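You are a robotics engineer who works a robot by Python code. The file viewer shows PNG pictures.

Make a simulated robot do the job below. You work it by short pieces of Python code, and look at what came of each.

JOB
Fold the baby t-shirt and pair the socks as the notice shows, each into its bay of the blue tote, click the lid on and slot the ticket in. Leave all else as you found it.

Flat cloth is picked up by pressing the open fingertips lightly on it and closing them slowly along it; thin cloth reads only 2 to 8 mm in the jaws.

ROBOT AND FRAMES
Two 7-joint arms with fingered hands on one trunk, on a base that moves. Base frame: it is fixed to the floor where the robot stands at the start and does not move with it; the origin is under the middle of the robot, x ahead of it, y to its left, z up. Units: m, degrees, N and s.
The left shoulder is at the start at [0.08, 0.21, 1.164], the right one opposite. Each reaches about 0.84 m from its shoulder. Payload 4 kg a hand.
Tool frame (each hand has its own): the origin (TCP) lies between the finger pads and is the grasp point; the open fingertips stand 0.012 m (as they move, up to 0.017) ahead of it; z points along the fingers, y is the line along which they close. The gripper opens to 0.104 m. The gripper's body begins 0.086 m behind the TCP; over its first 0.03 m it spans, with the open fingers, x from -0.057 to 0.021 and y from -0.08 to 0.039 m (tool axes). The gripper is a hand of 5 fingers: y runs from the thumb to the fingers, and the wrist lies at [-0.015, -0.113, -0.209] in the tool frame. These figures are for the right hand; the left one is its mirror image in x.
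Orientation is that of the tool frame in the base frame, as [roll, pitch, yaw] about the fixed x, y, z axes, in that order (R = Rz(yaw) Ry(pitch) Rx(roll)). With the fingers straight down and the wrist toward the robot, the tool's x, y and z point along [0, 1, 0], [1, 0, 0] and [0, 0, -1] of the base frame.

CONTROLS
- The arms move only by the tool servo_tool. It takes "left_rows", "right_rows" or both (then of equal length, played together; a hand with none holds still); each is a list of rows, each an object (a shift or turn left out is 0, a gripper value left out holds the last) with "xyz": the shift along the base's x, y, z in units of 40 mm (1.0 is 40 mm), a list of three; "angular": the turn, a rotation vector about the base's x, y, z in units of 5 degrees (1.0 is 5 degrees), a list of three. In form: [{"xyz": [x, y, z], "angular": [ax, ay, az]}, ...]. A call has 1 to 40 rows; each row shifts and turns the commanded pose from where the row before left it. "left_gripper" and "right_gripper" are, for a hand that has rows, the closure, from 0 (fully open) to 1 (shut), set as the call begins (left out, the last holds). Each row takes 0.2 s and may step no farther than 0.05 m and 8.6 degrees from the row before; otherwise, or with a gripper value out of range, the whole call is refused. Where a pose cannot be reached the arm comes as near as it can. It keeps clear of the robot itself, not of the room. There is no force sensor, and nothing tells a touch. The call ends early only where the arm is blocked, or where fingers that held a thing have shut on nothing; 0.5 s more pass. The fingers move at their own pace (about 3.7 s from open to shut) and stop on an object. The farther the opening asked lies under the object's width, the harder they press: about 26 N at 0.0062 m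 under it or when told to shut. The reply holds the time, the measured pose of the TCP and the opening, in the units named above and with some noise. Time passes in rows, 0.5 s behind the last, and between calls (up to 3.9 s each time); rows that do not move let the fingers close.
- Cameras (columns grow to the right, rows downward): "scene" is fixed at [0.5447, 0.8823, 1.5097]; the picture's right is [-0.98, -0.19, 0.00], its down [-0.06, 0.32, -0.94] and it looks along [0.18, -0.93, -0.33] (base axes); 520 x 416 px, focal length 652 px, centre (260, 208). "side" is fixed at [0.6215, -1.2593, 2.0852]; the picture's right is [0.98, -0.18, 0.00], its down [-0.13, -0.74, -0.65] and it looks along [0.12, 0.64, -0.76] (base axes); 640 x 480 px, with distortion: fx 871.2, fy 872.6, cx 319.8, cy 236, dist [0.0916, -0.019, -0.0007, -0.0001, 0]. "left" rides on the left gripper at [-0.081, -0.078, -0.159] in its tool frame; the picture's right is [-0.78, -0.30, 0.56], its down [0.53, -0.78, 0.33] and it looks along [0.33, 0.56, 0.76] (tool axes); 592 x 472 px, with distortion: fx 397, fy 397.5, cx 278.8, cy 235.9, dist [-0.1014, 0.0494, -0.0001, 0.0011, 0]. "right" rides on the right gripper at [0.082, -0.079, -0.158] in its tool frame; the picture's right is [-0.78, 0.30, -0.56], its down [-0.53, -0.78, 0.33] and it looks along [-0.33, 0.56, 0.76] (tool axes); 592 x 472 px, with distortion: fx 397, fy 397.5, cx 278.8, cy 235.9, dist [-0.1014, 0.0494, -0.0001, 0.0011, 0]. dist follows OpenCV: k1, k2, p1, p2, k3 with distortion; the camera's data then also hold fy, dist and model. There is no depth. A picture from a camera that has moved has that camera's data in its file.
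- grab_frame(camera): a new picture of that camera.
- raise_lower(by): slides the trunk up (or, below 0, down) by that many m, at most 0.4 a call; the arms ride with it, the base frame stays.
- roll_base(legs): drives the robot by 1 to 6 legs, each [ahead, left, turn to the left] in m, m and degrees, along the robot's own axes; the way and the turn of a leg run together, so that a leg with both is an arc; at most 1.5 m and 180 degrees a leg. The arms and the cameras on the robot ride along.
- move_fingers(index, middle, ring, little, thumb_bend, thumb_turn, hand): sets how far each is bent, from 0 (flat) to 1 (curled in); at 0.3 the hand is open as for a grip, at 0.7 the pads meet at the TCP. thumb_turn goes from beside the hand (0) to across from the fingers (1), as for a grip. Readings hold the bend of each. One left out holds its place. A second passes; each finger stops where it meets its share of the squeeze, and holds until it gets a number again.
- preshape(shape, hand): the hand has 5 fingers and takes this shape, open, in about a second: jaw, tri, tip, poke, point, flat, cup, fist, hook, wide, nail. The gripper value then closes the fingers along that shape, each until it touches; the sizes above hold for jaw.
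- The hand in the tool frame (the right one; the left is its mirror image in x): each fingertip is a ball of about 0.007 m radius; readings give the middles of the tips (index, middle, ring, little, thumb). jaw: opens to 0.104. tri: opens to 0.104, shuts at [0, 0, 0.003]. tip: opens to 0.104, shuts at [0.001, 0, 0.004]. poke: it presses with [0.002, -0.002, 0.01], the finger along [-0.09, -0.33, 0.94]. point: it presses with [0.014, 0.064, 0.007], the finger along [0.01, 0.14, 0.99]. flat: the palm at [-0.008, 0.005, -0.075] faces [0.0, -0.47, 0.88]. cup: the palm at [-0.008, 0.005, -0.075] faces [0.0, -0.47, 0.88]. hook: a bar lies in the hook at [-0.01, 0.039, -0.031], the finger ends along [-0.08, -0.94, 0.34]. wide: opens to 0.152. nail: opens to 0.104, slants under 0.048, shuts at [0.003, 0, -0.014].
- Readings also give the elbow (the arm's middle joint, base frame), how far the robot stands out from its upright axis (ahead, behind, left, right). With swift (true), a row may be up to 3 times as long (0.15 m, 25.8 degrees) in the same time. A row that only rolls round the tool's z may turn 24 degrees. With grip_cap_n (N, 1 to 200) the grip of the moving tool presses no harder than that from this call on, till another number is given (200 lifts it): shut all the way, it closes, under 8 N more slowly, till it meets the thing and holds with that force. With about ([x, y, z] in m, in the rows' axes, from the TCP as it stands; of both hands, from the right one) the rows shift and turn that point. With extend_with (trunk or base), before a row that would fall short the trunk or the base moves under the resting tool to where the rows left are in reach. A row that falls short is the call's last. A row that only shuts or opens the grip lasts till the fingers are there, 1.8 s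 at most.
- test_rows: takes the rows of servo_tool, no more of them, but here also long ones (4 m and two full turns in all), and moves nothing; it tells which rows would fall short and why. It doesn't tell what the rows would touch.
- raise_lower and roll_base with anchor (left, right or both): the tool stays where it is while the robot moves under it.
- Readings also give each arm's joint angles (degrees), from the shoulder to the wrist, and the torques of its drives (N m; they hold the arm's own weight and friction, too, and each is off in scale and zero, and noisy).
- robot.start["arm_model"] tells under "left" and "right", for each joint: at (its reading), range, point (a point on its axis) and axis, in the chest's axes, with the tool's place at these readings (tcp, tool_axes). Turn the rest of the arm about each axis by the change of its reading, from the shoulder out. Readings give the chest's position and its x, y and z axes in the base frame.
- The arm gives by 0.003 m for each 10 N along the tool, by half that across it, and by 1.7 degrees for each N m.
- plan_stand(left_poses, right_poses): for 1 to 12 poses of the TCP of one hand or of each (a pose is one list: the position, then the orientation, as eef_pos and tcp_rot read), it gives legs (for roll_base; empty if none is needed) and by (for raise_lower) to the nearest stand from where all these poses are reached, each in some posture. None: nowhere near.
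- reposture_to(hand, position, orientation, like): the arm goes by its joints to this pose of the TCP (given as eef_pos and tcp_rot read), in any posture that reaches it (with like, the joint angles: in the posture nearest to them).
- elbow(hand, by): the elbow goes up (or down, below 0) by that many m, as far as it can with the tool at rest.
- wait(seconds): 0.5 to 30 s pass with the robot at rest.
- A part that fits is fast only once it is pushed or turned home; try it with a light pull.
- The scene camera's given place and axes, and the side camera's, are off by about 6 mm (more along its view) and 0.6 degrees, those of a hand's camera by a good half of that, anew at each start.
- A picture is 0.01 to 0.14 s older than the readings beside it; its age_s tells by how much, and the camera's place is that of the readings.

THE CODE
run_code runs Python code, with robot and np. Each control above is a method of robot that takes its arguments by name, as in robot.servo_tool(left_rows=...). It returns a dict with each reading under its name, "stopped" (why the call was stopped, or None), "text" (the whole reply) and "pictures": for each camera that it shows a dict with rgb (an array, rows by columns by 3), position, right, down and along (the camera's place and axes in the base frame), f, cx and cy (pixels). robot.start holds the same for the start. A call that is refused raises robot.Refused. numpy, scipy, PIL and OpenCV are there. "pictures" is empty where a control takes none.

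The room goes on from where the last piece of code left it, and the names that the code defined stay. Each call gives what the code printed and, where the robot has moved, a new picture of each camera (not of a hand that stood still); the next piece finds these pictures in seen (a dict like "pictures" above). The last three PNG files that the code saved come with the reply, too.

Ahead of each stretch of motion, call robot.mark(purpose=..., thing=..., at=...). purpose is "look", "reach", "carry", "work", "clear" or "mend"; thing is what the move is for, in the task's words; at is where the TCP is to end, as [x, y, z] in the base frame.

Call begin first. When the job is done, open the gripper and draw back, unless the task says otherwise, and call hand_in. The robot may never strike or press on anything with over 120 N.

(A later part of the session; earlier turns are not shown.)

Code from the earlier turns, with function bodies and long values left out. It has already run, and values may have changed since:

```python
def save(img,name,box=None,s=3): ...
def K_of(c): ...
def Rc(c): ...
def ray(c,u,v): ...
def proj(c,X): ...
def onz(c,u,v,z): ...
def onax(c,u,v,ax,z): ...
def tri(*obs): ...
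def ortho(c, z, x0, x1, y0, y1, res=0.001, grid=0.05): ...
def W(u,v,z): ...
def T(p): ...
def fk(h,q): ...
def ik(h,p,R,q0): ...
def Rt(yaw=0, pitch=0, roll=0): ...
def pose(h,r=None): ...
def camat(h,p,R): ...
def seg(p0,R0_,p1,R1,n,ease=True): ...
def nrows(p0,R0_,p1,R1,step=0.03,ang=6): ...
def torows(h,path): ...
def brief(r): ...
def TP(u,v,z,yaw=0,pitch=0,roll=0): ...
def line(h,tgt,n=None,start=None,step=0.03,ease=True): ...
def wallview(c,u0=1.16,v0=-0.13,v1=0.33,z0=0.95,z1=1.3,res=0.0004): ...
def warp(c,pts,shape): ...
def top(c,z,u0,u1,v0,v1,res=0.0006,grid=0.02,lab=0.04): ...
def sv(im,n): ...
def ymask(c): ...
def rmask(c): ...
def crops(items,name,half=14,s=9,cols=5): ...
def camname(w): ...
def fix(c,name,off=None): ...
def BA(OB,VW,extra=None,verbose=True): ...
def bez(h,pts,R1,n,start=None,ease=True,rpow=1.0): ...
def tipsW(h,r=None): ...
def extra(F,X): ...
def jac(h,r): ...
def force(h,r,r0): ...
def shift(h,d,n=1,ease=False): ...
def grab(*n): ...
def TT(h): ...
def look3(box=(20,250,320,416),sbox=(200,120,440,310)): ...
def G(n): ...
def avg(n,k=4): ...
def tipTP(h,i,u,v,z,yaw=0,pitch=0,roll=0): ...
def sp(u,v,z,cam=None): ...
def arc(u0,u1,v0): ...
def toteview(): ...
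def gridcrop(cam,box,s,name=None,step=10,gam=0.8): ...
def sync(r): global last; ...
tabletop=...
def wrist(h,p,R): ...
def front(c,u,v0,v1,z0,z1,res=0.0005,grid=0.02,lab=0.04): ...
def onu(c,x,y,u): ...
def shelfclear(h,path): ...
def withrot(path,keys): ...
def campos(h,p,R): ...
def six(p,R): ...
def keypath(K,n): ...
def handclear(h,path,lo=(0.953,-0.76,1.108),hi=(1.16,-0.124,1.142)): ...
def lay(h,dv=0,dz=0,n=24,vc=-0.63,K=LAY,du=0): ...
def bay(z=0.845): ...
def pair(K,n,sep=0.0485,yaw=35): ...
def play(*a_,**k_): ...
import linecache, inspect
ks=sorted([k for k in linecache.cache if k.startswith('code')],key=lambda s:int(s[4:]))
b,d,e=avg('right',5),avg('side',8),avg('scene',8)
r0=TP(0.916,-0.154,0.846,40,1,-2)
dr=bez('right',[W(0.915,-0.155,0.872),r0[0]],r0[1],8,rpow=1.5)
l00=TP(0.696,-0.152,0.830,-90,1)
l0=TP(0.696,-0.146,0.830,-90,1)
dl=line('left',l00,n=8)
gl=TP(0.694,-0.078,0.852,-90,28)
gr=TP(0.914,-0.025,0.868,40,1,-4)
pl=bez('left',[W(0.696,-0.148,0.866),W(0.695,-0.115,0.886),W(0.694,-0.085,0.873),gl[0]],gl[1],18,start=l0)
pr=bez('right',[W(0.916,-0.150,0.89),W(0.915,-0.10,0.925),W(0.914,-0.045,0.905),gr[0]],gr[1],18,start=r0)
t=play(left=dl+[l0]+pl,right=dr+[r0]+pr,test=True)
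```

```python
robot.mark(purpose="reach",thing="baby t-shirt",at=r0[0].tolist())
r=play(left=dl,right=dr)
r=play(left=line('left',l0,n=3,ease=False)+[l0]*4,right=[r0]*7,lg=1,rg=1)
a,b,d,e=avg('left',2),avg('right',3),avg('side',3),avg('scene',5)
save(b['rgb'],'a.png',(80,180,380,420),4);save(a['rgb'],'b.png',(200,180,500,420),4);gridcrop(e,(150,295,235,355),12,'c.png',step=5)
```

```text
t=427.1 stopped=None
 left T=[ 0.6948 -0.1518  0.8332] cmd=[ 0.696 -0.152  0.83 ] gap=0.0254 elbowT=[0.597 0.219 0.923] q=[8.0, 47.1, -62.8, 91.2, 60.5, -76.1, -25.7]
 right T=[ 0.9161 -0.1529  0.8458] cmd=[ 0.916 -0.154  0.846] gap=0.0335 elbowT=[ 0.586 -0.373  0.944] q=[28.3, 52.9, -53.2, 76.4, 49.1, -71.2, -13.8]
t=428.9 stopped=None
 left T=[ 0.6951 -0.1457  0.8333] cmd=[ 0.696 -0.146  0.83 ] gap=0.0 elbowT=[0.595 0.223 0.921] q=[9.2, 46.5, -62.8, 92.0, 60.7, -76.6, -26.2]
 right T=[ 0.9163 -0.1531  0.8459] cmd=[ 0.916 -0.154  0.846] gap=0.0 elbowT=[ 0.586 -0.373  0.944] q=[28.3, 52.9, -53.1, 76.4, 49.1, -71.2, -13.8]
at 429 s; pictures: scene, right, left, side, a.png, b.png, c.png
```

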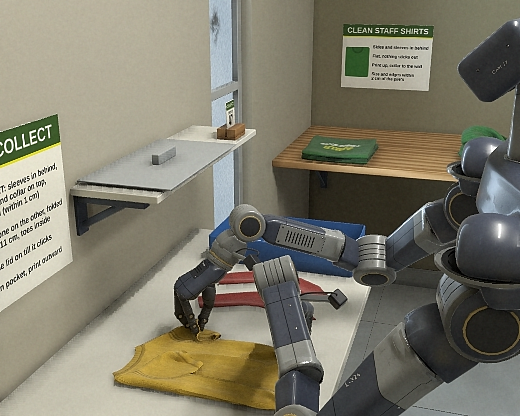

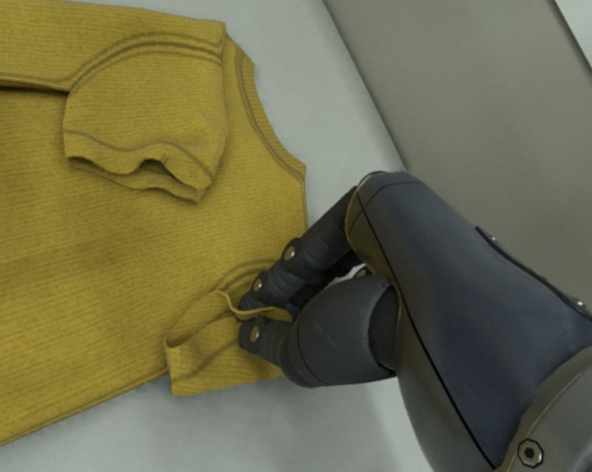

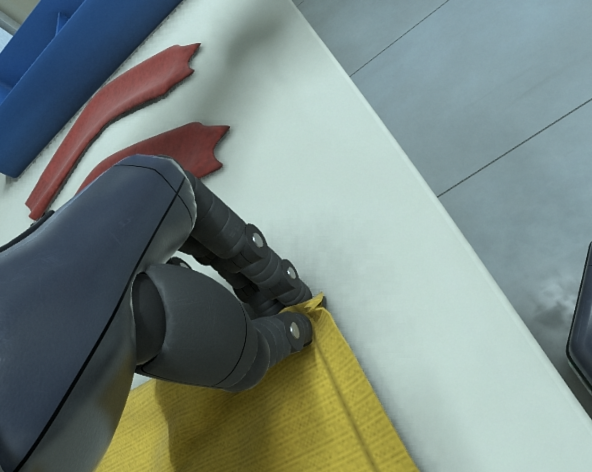

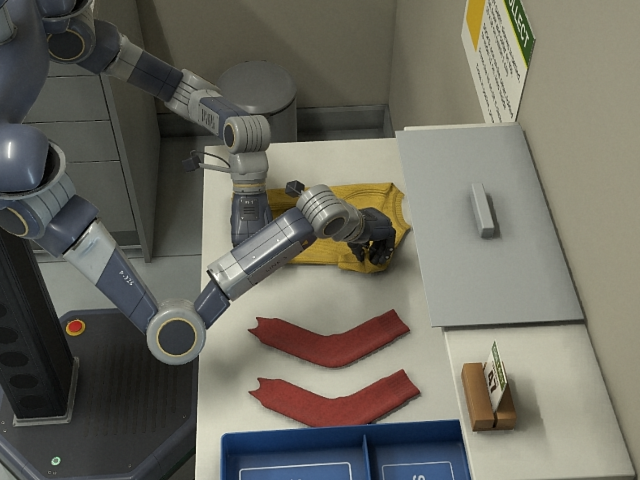

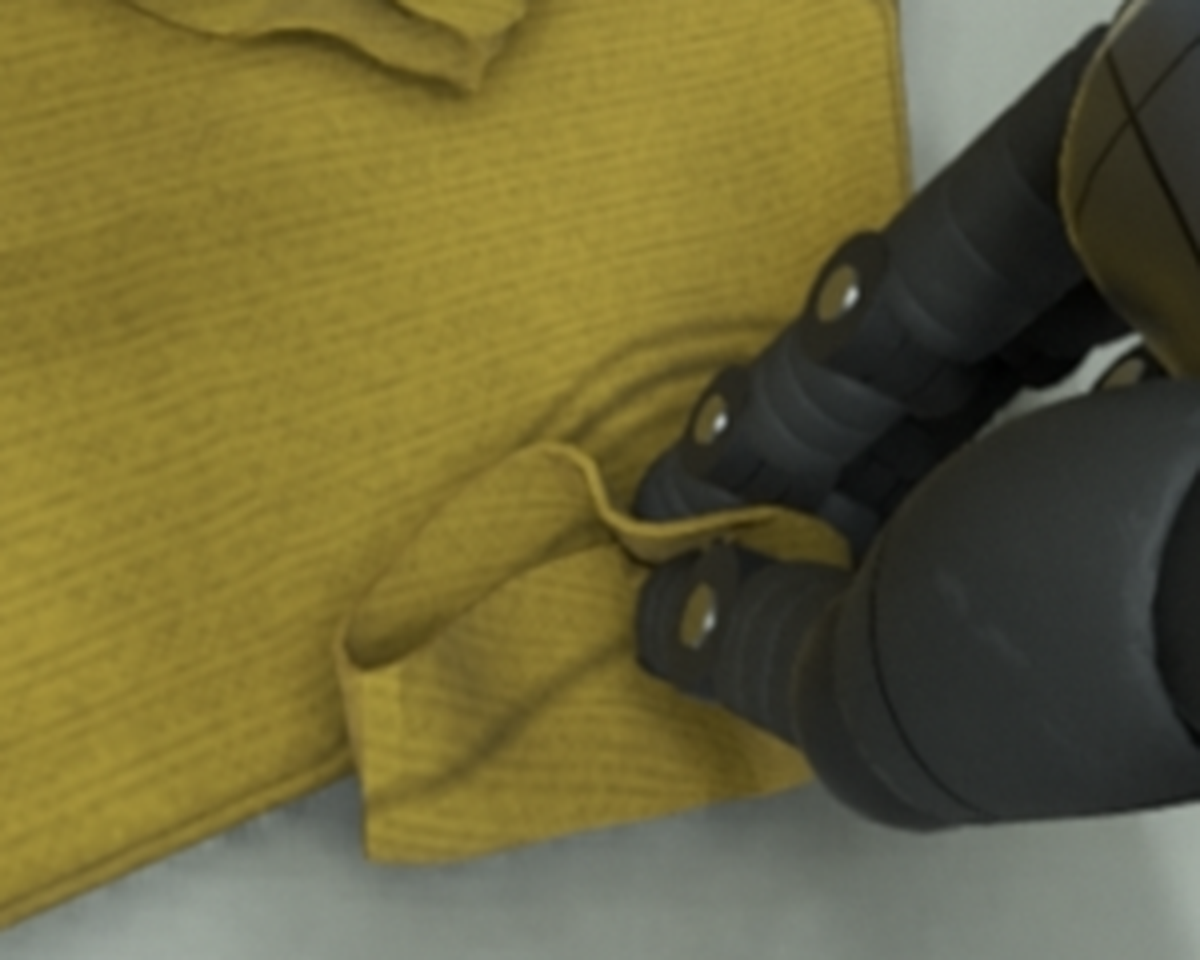

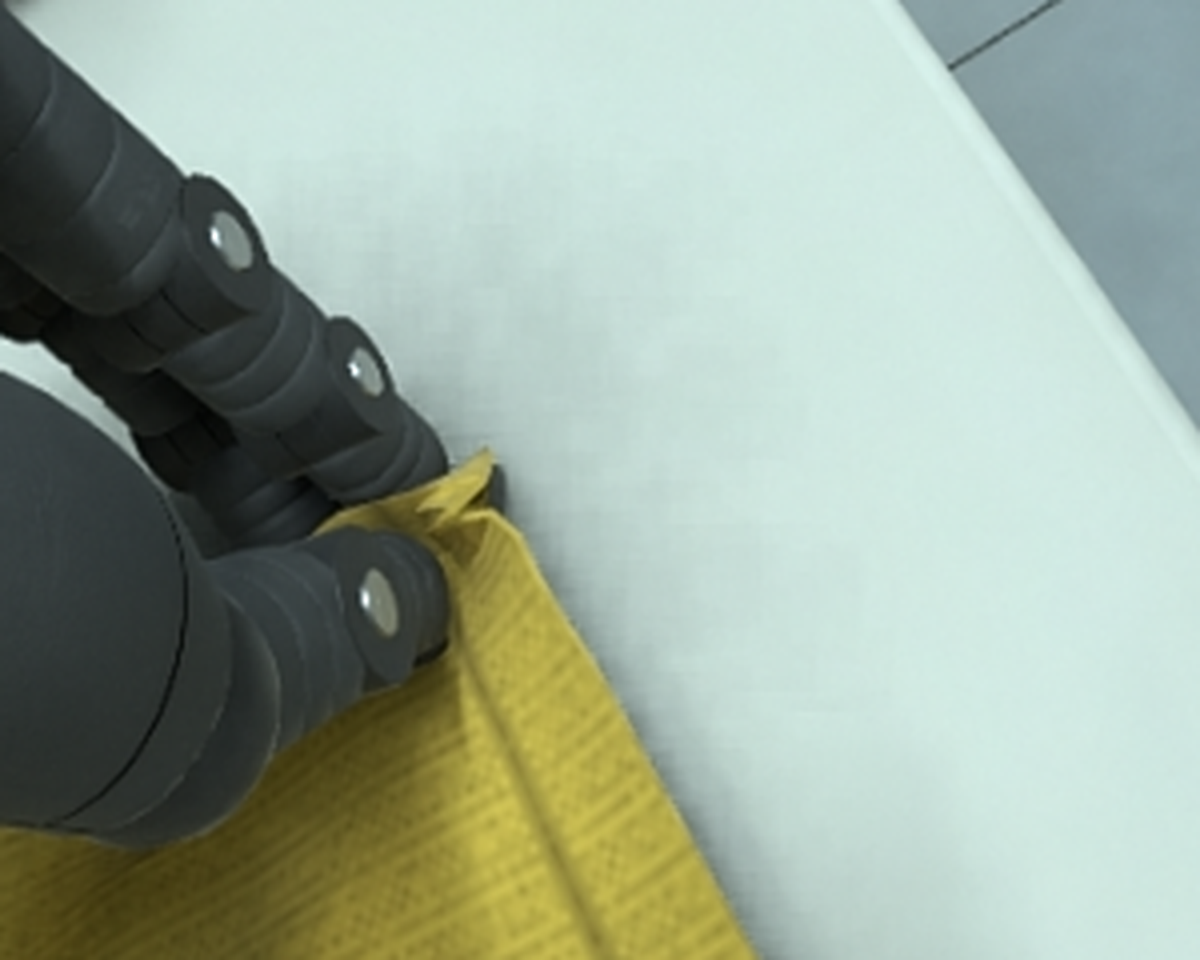

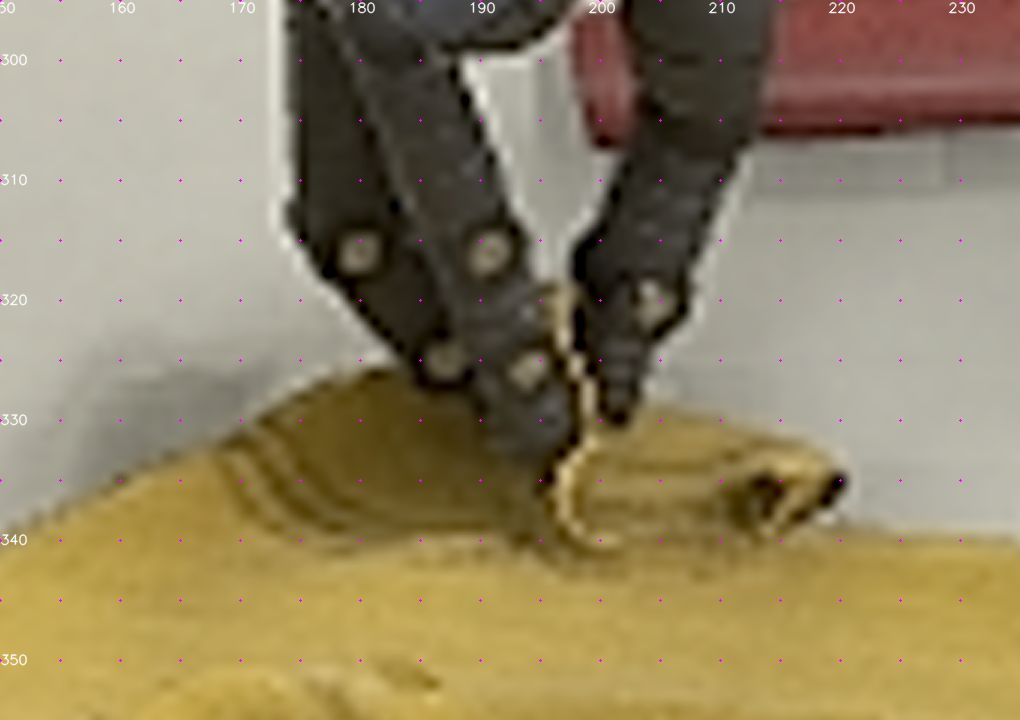

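```python
robot.mark(purpose="work",thing="baby t-shirt",at=gr[0].tolist())
r=play(left=pl,right=pr)
a,b,d=tabletop(0.828)
```

```text
t=433.6 stopped=None
 left T=[ 0.6931 -0.0775  0.8528] cmd=[ 0.694 -0.078  0.852] gap=0.0 elbowT=[0.47  0.254 0.856] q=[37.0, 24.3, -58.7, 100.7, 77.3, -76.5, -57.3]
 right T=[ 0.914  -0.0243  0.8683] cmd=[ 0.914 -0.025  0.868] gap=0.0 elbowT=[ 0.634 -0.312  0.972] q=[10.8, 59.5, -55.9, 72.5, 41.8, -70.0, 3.9]
at 434 s; pictures: scene, right, left, side, c.png, a.png, b.png
```

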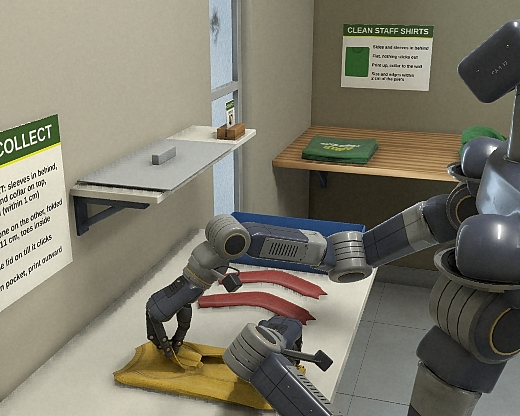

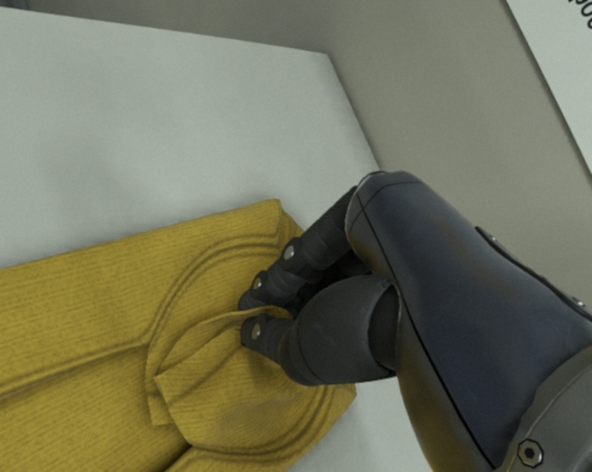

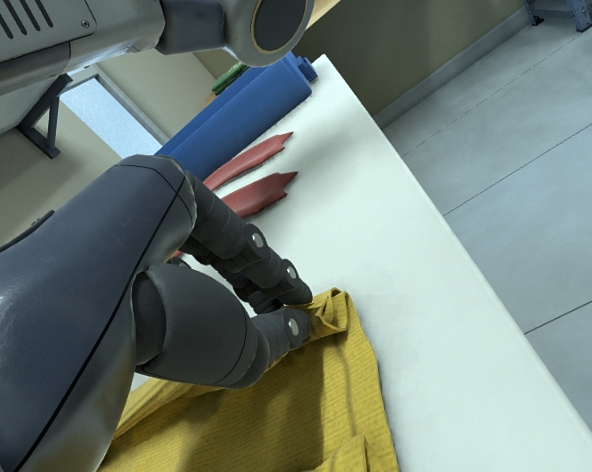

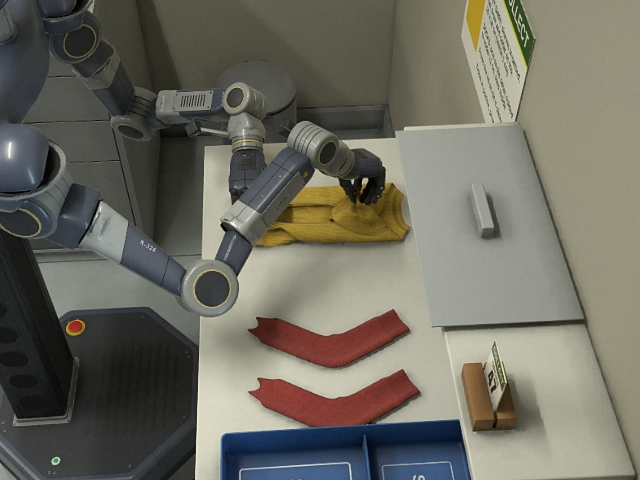

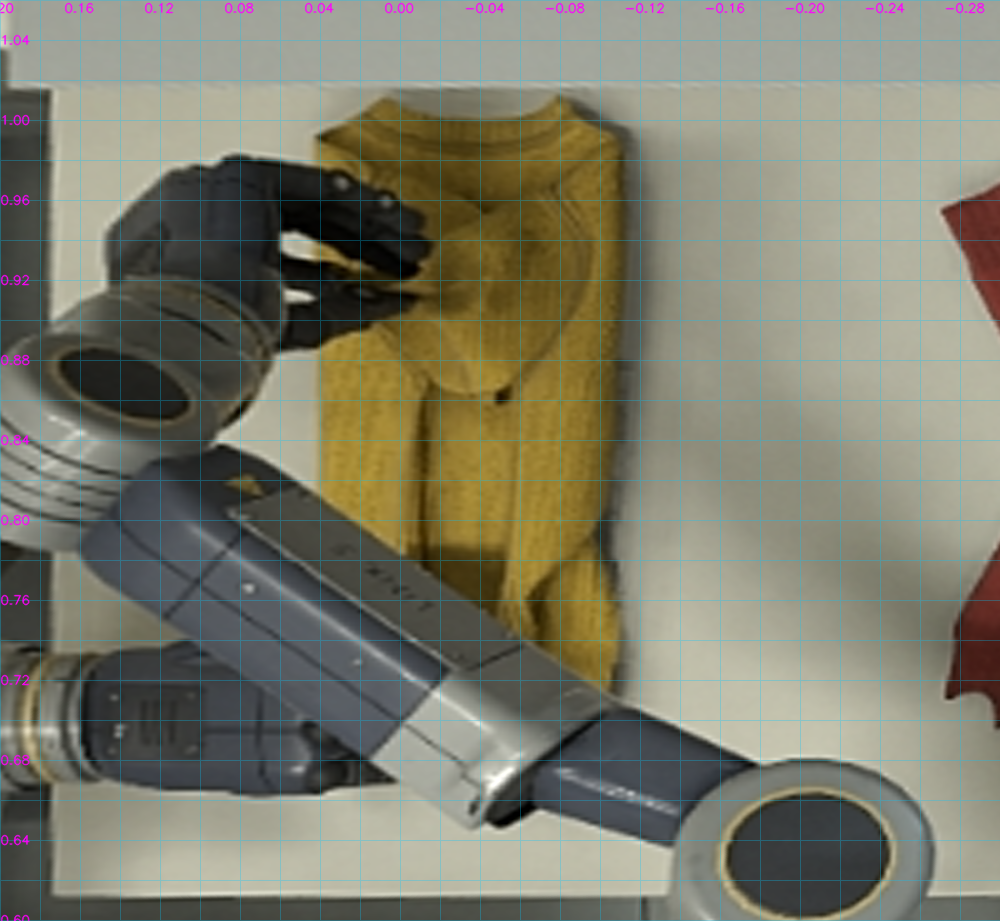

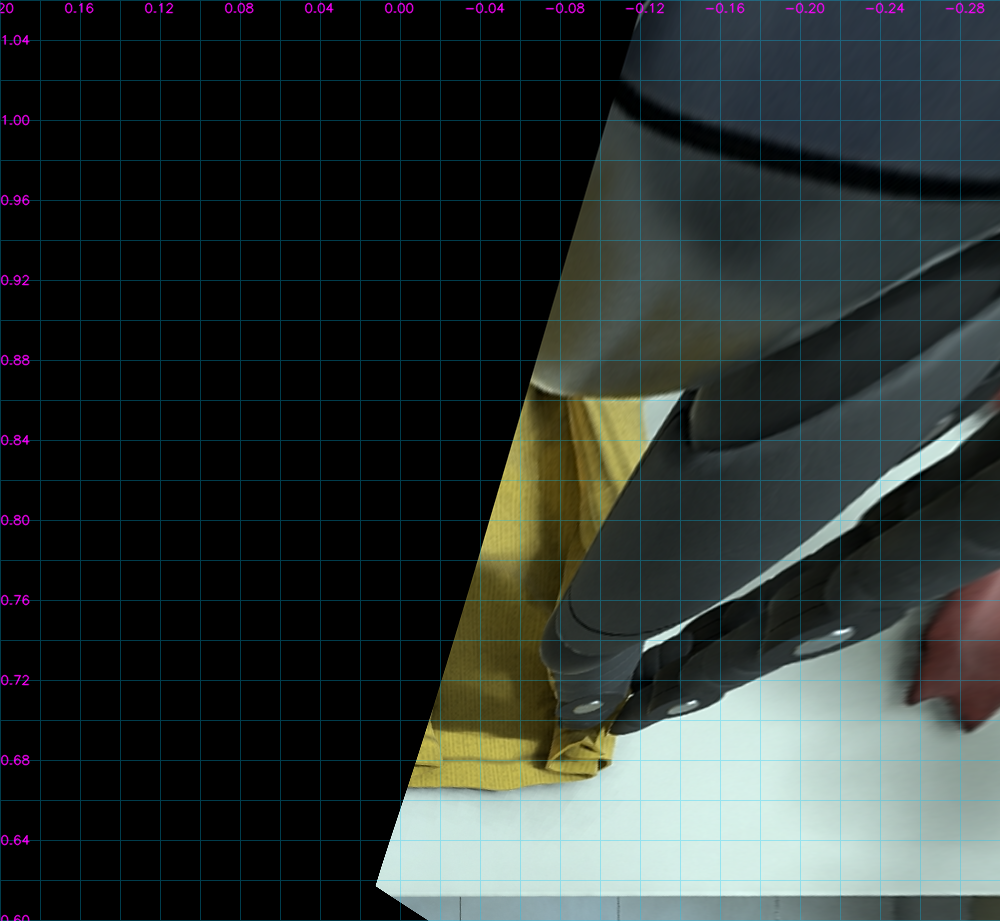

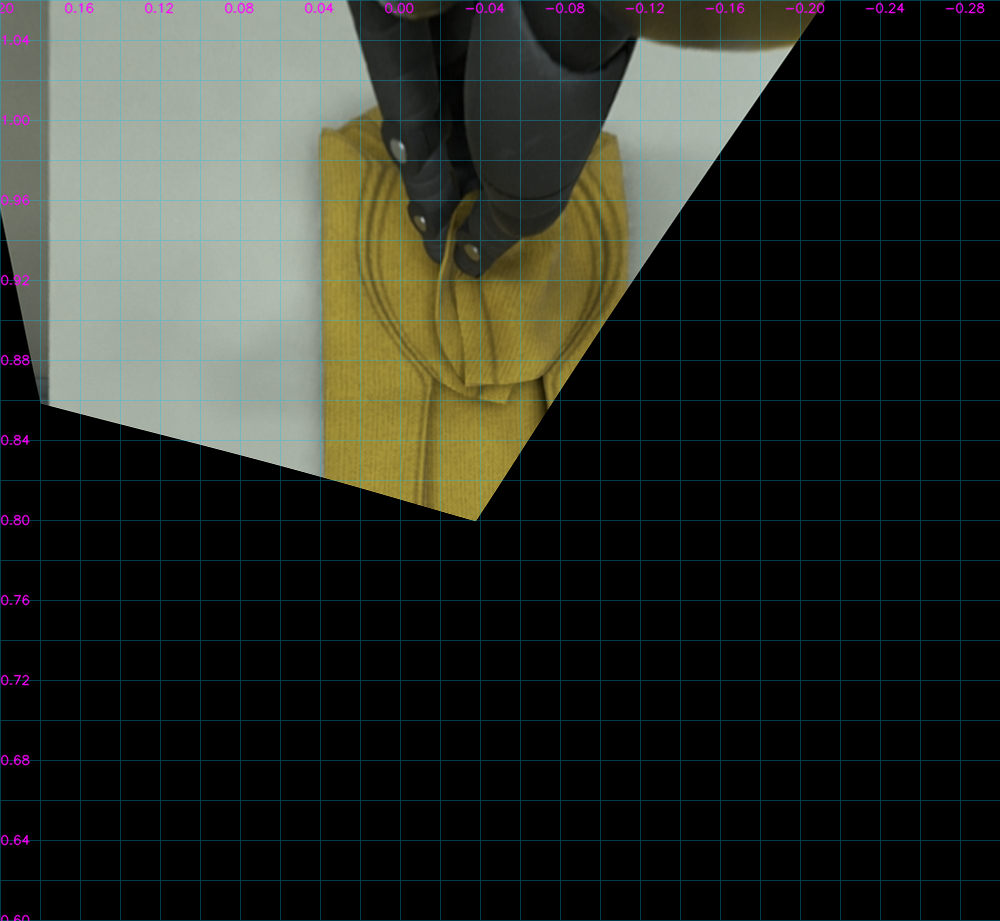

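```python
a,d,e=avg('left',3),avg('side',8),avg('scene',8)
gridcrop(d,(235,170,420,260),6,'a.png');gridcrop(e,(100,320,320,416),5,'b.png');gridcrop(a,(80,260,420,472),3.2,'c.png',step=20)
```

```text
at 434 s; pictures: a.png, b.png, c.png
```

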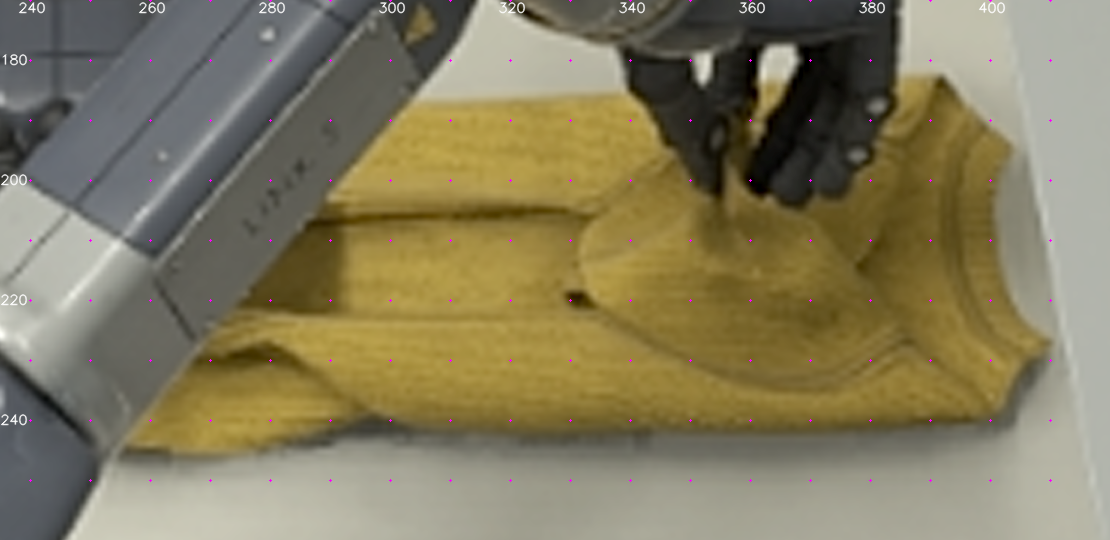

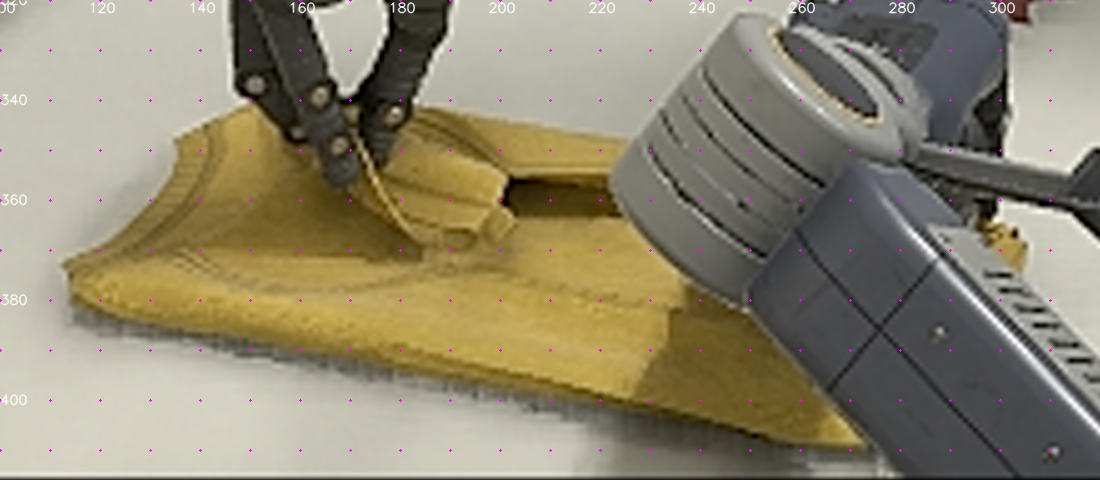

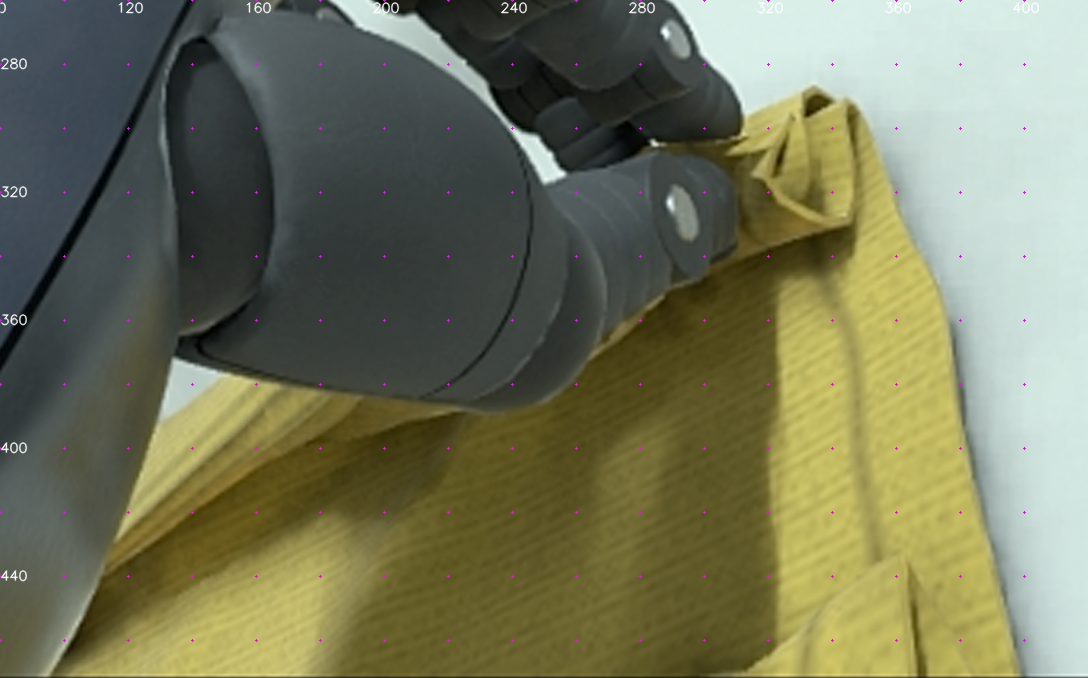

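```python
l1=TP(0.690,-0.064,0.848,-90,30);r1=TP(0.914,-0.009,0.857,40,1,-4)
pl=line('left',l1,n=5);pr=line('right',r1,n=5)
t=play(left=pl,right=pr,test=True)
if 'every row is in reach' in t['text']:
    robot.mark(purpose="work",thing="baby t-shirt",at=r1[0].tolist())
    r=play(left=pl,right=pr)
    a,b,d=avg('left',3),avg('right',2),avg('side',6)
    sv(top(d,0.828,0.64,1.04,-0.16,0.08,res=0.0004),'a.png');gridcrop(a,(80,260,420,472),3.2,'c.png',step=20);sv(top(b,0.828,0.78,1.04,-0.16,0.08,res=0.0004),'b.png')
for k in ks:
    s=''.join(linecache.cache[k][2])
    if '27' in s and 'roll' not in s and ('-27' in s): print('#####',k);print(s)
```

```text
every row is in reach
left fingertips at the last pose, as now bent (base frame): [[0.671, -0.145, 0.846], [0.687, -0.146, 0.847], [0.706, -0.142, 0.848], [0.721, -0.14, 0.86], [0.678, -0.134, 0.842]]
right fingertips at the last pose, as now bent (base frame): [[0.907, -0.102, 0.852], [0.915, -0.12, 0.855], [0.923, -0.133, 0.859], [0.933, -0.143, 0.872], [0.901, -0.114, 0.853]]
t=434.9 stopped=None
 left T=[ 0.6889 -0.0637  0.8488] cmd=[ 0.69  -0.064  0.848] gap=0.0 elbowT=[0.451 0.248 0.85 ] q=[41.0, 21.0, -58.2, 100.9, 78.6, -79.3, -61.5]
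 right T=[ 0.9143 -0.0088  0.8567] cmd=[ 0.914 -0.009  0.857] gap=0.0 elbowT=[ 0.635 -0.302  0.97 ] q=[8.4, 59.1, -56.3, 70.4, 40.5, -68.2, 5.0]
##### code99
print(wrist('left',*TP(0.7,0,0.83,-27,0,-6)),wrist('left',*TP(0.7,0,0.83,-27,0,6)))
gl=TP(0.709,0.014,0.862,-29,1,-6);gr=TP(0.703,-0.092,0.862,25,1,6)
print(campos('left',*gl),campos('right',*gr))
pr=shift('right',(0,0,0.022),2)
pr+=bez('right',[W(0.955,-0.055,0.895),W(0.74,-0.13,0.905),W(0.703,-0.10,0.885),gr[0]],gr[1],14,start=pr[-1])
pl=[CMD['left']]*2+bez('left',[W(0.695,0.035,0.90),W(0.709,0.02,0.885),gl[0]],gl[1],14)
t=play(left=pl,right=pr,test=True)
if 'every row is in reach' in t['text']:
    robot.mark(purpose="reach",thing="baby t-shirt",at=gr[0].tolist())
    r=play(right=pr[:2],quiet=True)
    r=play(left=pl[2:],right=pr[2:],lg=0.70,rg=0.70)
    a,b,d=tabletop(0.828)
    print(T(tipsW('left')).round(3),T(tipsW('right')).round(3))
at 436 s; pictures: scene, right, left, side, a.png, c.png, b.png
```

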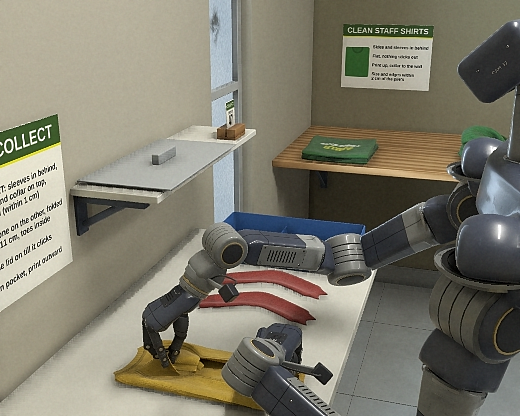

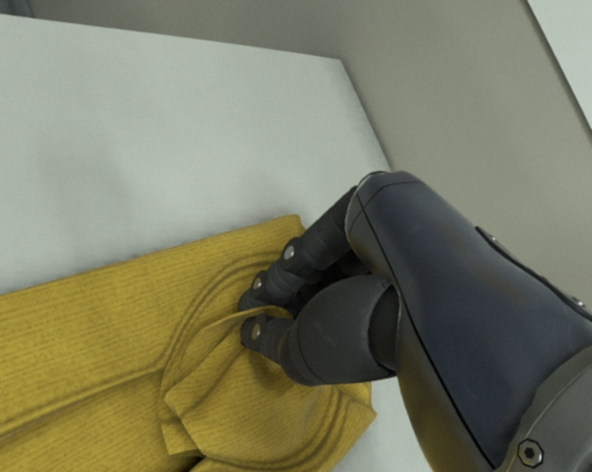

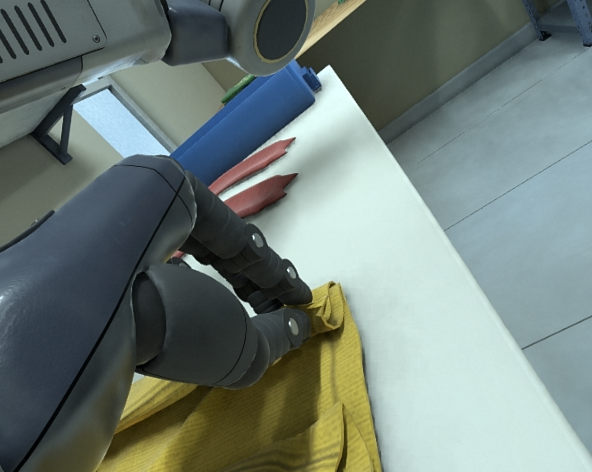

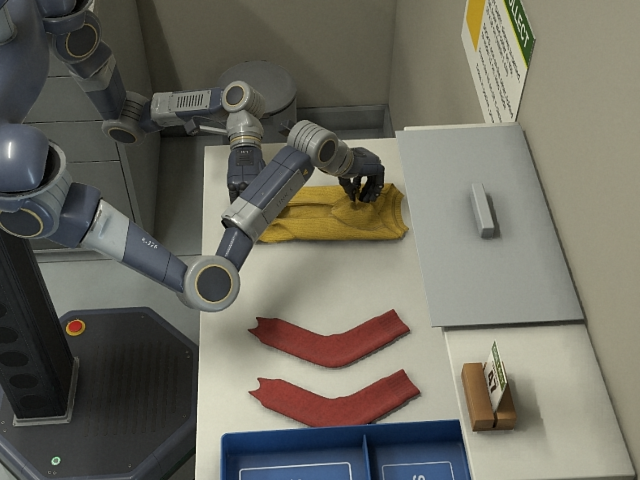

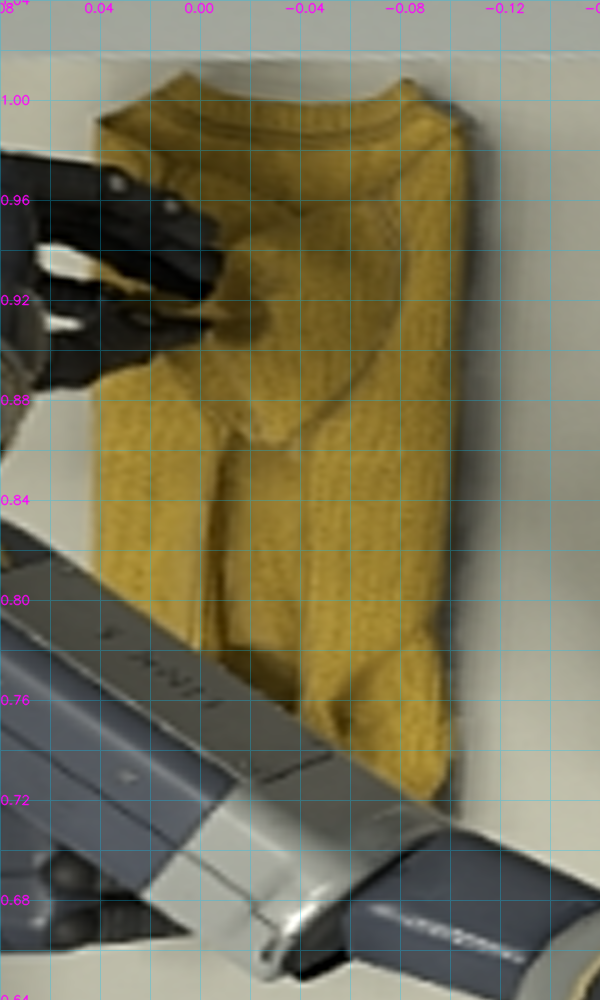

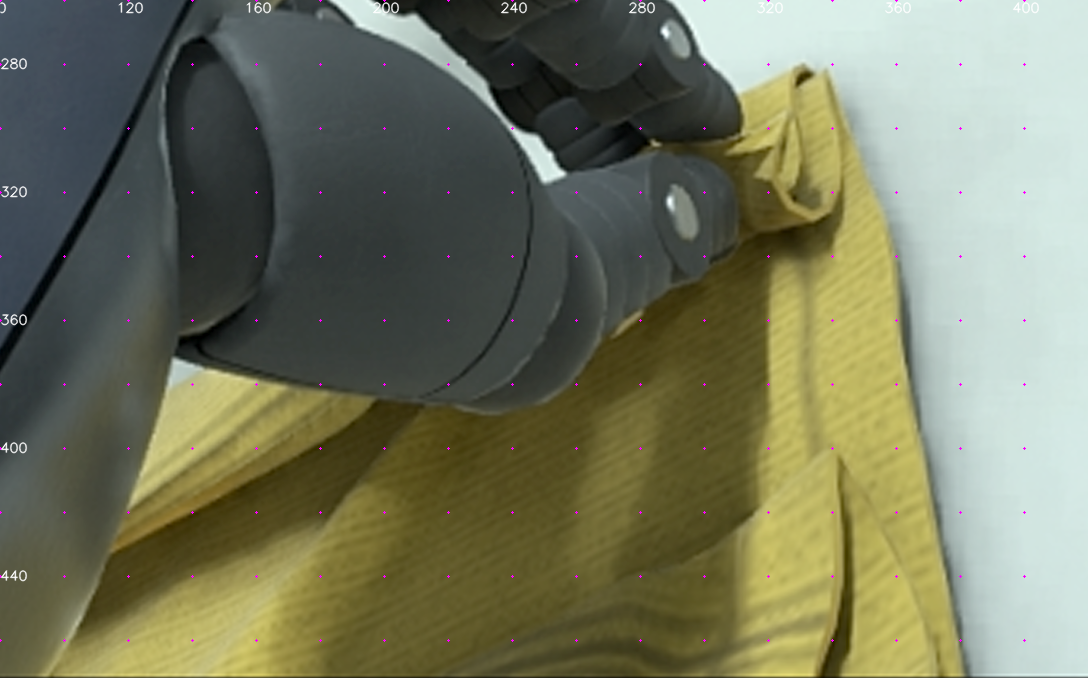

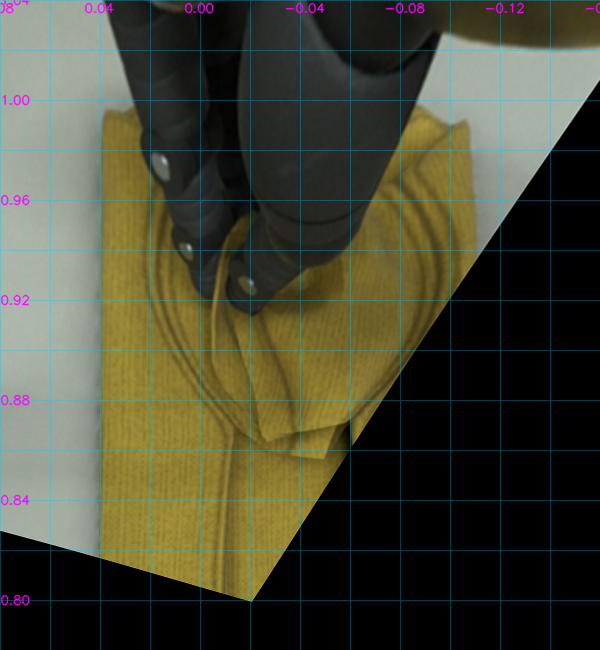

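```python
for px in ((331,281),(339,283),(340,403),(358,330),(378,470),(330,329)):
    print(px,[T(onz(a,*px,z)).round(4)[:2].tolist() for z in (0.824,0.832,0.84)])
print(T(tipsW('left')).round(3),T(a['position']).round(3))
e=avg('scene',8);gridcrop(e,(100,320,320,416),5,'b.png');gridcrop(d,(235,170,420,260),6,'a.png');gridcrop(a,(270,260,380,360),9,'c.png')
```

```text
(331, 281) [[0.6757, -0.0996], [0.6713, -0.0878], [0.6669, -0.076]]
(339, 283) [[0.671, -0.094], [0.6669, -0.0826], [0.6629, -0.0712]]
(340, 403) [[0.6795, -0.0226], [0.6749, -0.016], [0.6703, -0.0093]]
(358, 330) [[0.6656, -0.0548], [0.6619, -0.046], [0.6582, -0.0372]]
(378, 470) [[0.6684, 0.0082], [0.6645, 0.0128], [0.6607, 0.0174]]
(330, 329) [[0.68, -0.0648], [0.6754, -0.0553], [0.6707, -0.0459]]
[[ 0.684 -0.07   0.845]
 [ 0.699 -0.069  0.847]
 [ 0.717 -0.063  0.848]
 [ 0.732 -0.06   0.861]
 [ 0.689 -0.059  0.842]] [0.61  0.077 0.944]
at 438 s; pictures: b.png, a.png, c.png
```

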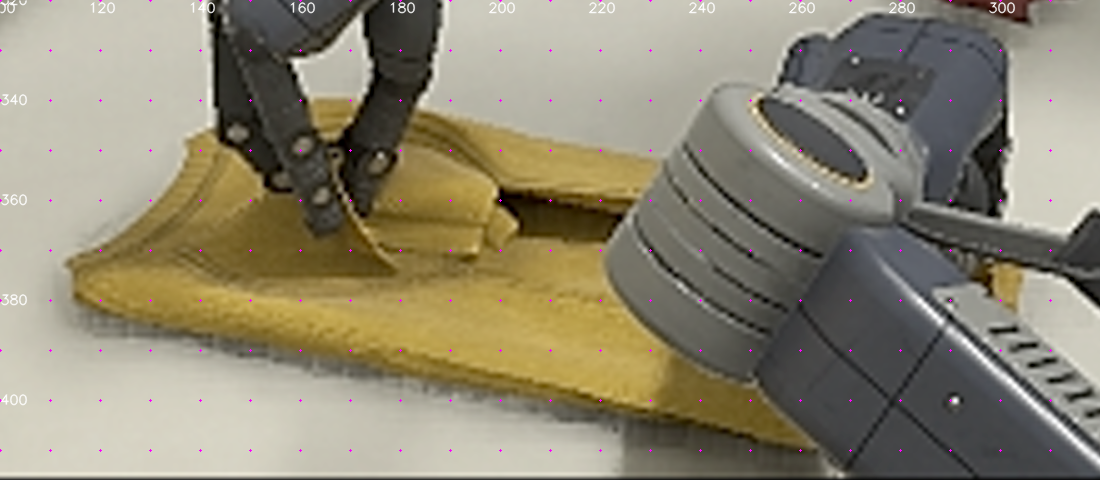

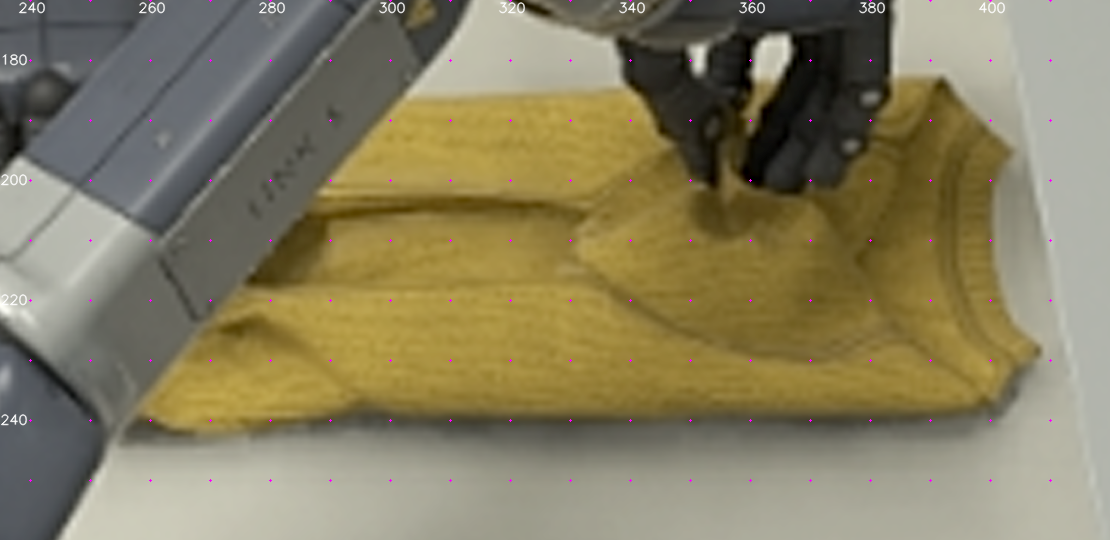

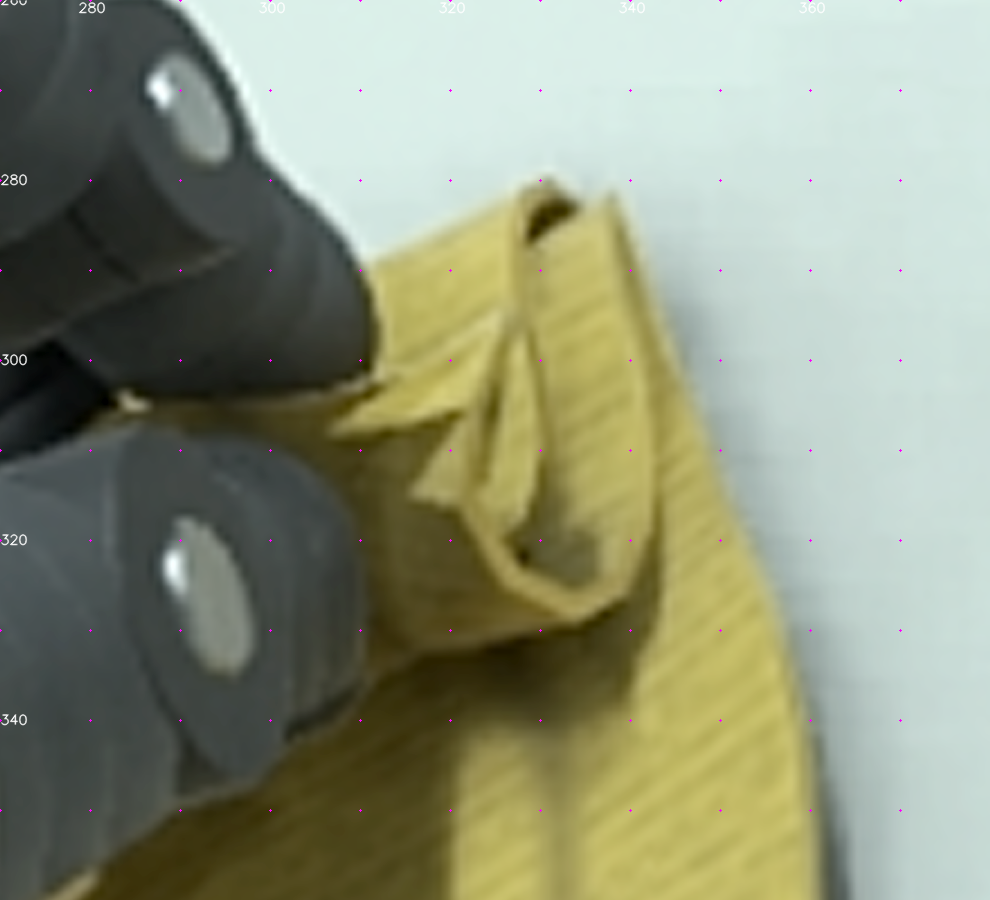

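```python
K=[(0,0.690,-0.064,0.848,-90,30,0),(3,0.690,-0.084,0.864,-90,20,0),(6,0.690,-0.120,0.866,-90,8,0),(9,0.690,-0.100,0.867,-90,16,0),(13,0.689,-0.080,0.855,-90,26,0)]
pl=keypath(K,13);pr=line('right',TP(0.914,-0.014,0.858,40,1,-4),n=13)
t=play(left=pl,right=pr,test=True)
if 'every row is in reach' in t['text']:
    robot.mark(purpose="work",thing="baby t-shirt",at=pl[-1][0].tolist())
    r=play(left=pl,right=pr)
    a,b,d=avg('left',3),avg('right',2),avg('side',6)
    sv(top(d,0.828,0.64,1.04,-0.16,0.08,res=0.0004),'a.png');gridcrop(a,(80,260,420,472),3.2,'c.png',step=20);sv(top(b,0.828,0.78,1.04,-0.16,0.08,res=0.0004),'b.png')
```

```text
every row is in reach
left fingertips at the last pose, as now bent (base frame): [[0.668, -0.16, 0.853], [0.684, -0.162, 0.854], [0.703, -0.158, 0.855], [0.718, -0.157, 0.867], [0.676, -0.15, 0.849]]
right fingertips at the last pose, as now bent (base frame): [[0.906, -0.107, 0.854], [0.915, -0.125, 0.856], [0.922, -0.138, 0.86], [0.932, -0.148, 0.873], [0.901, -0.119, 0.854]]
t=441.2 stopped=None
 left T=[ 0.6879 -0.08    0.8557] cmd=[ 0.689 -0.08   0.855] gap=0.0 elbowT=[0.475 0.256 0.858] q=[36.2, 25.3, -59.5, 102.3, 75.4, -76.7, -54.1]
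 right T=[ 0.9148 -0.0141  0.8583] cmd=[ 0.914 -0.014  0.858] gap=0.0 elbowT=[ 0.634 -0.305  0.969] q=[9.2, 58.9, -56.1, 70.9, 40.7, -68.5, 4.5]
at 441 s; pictures: scene, right, left, side, a.png, c.png, b.png
```

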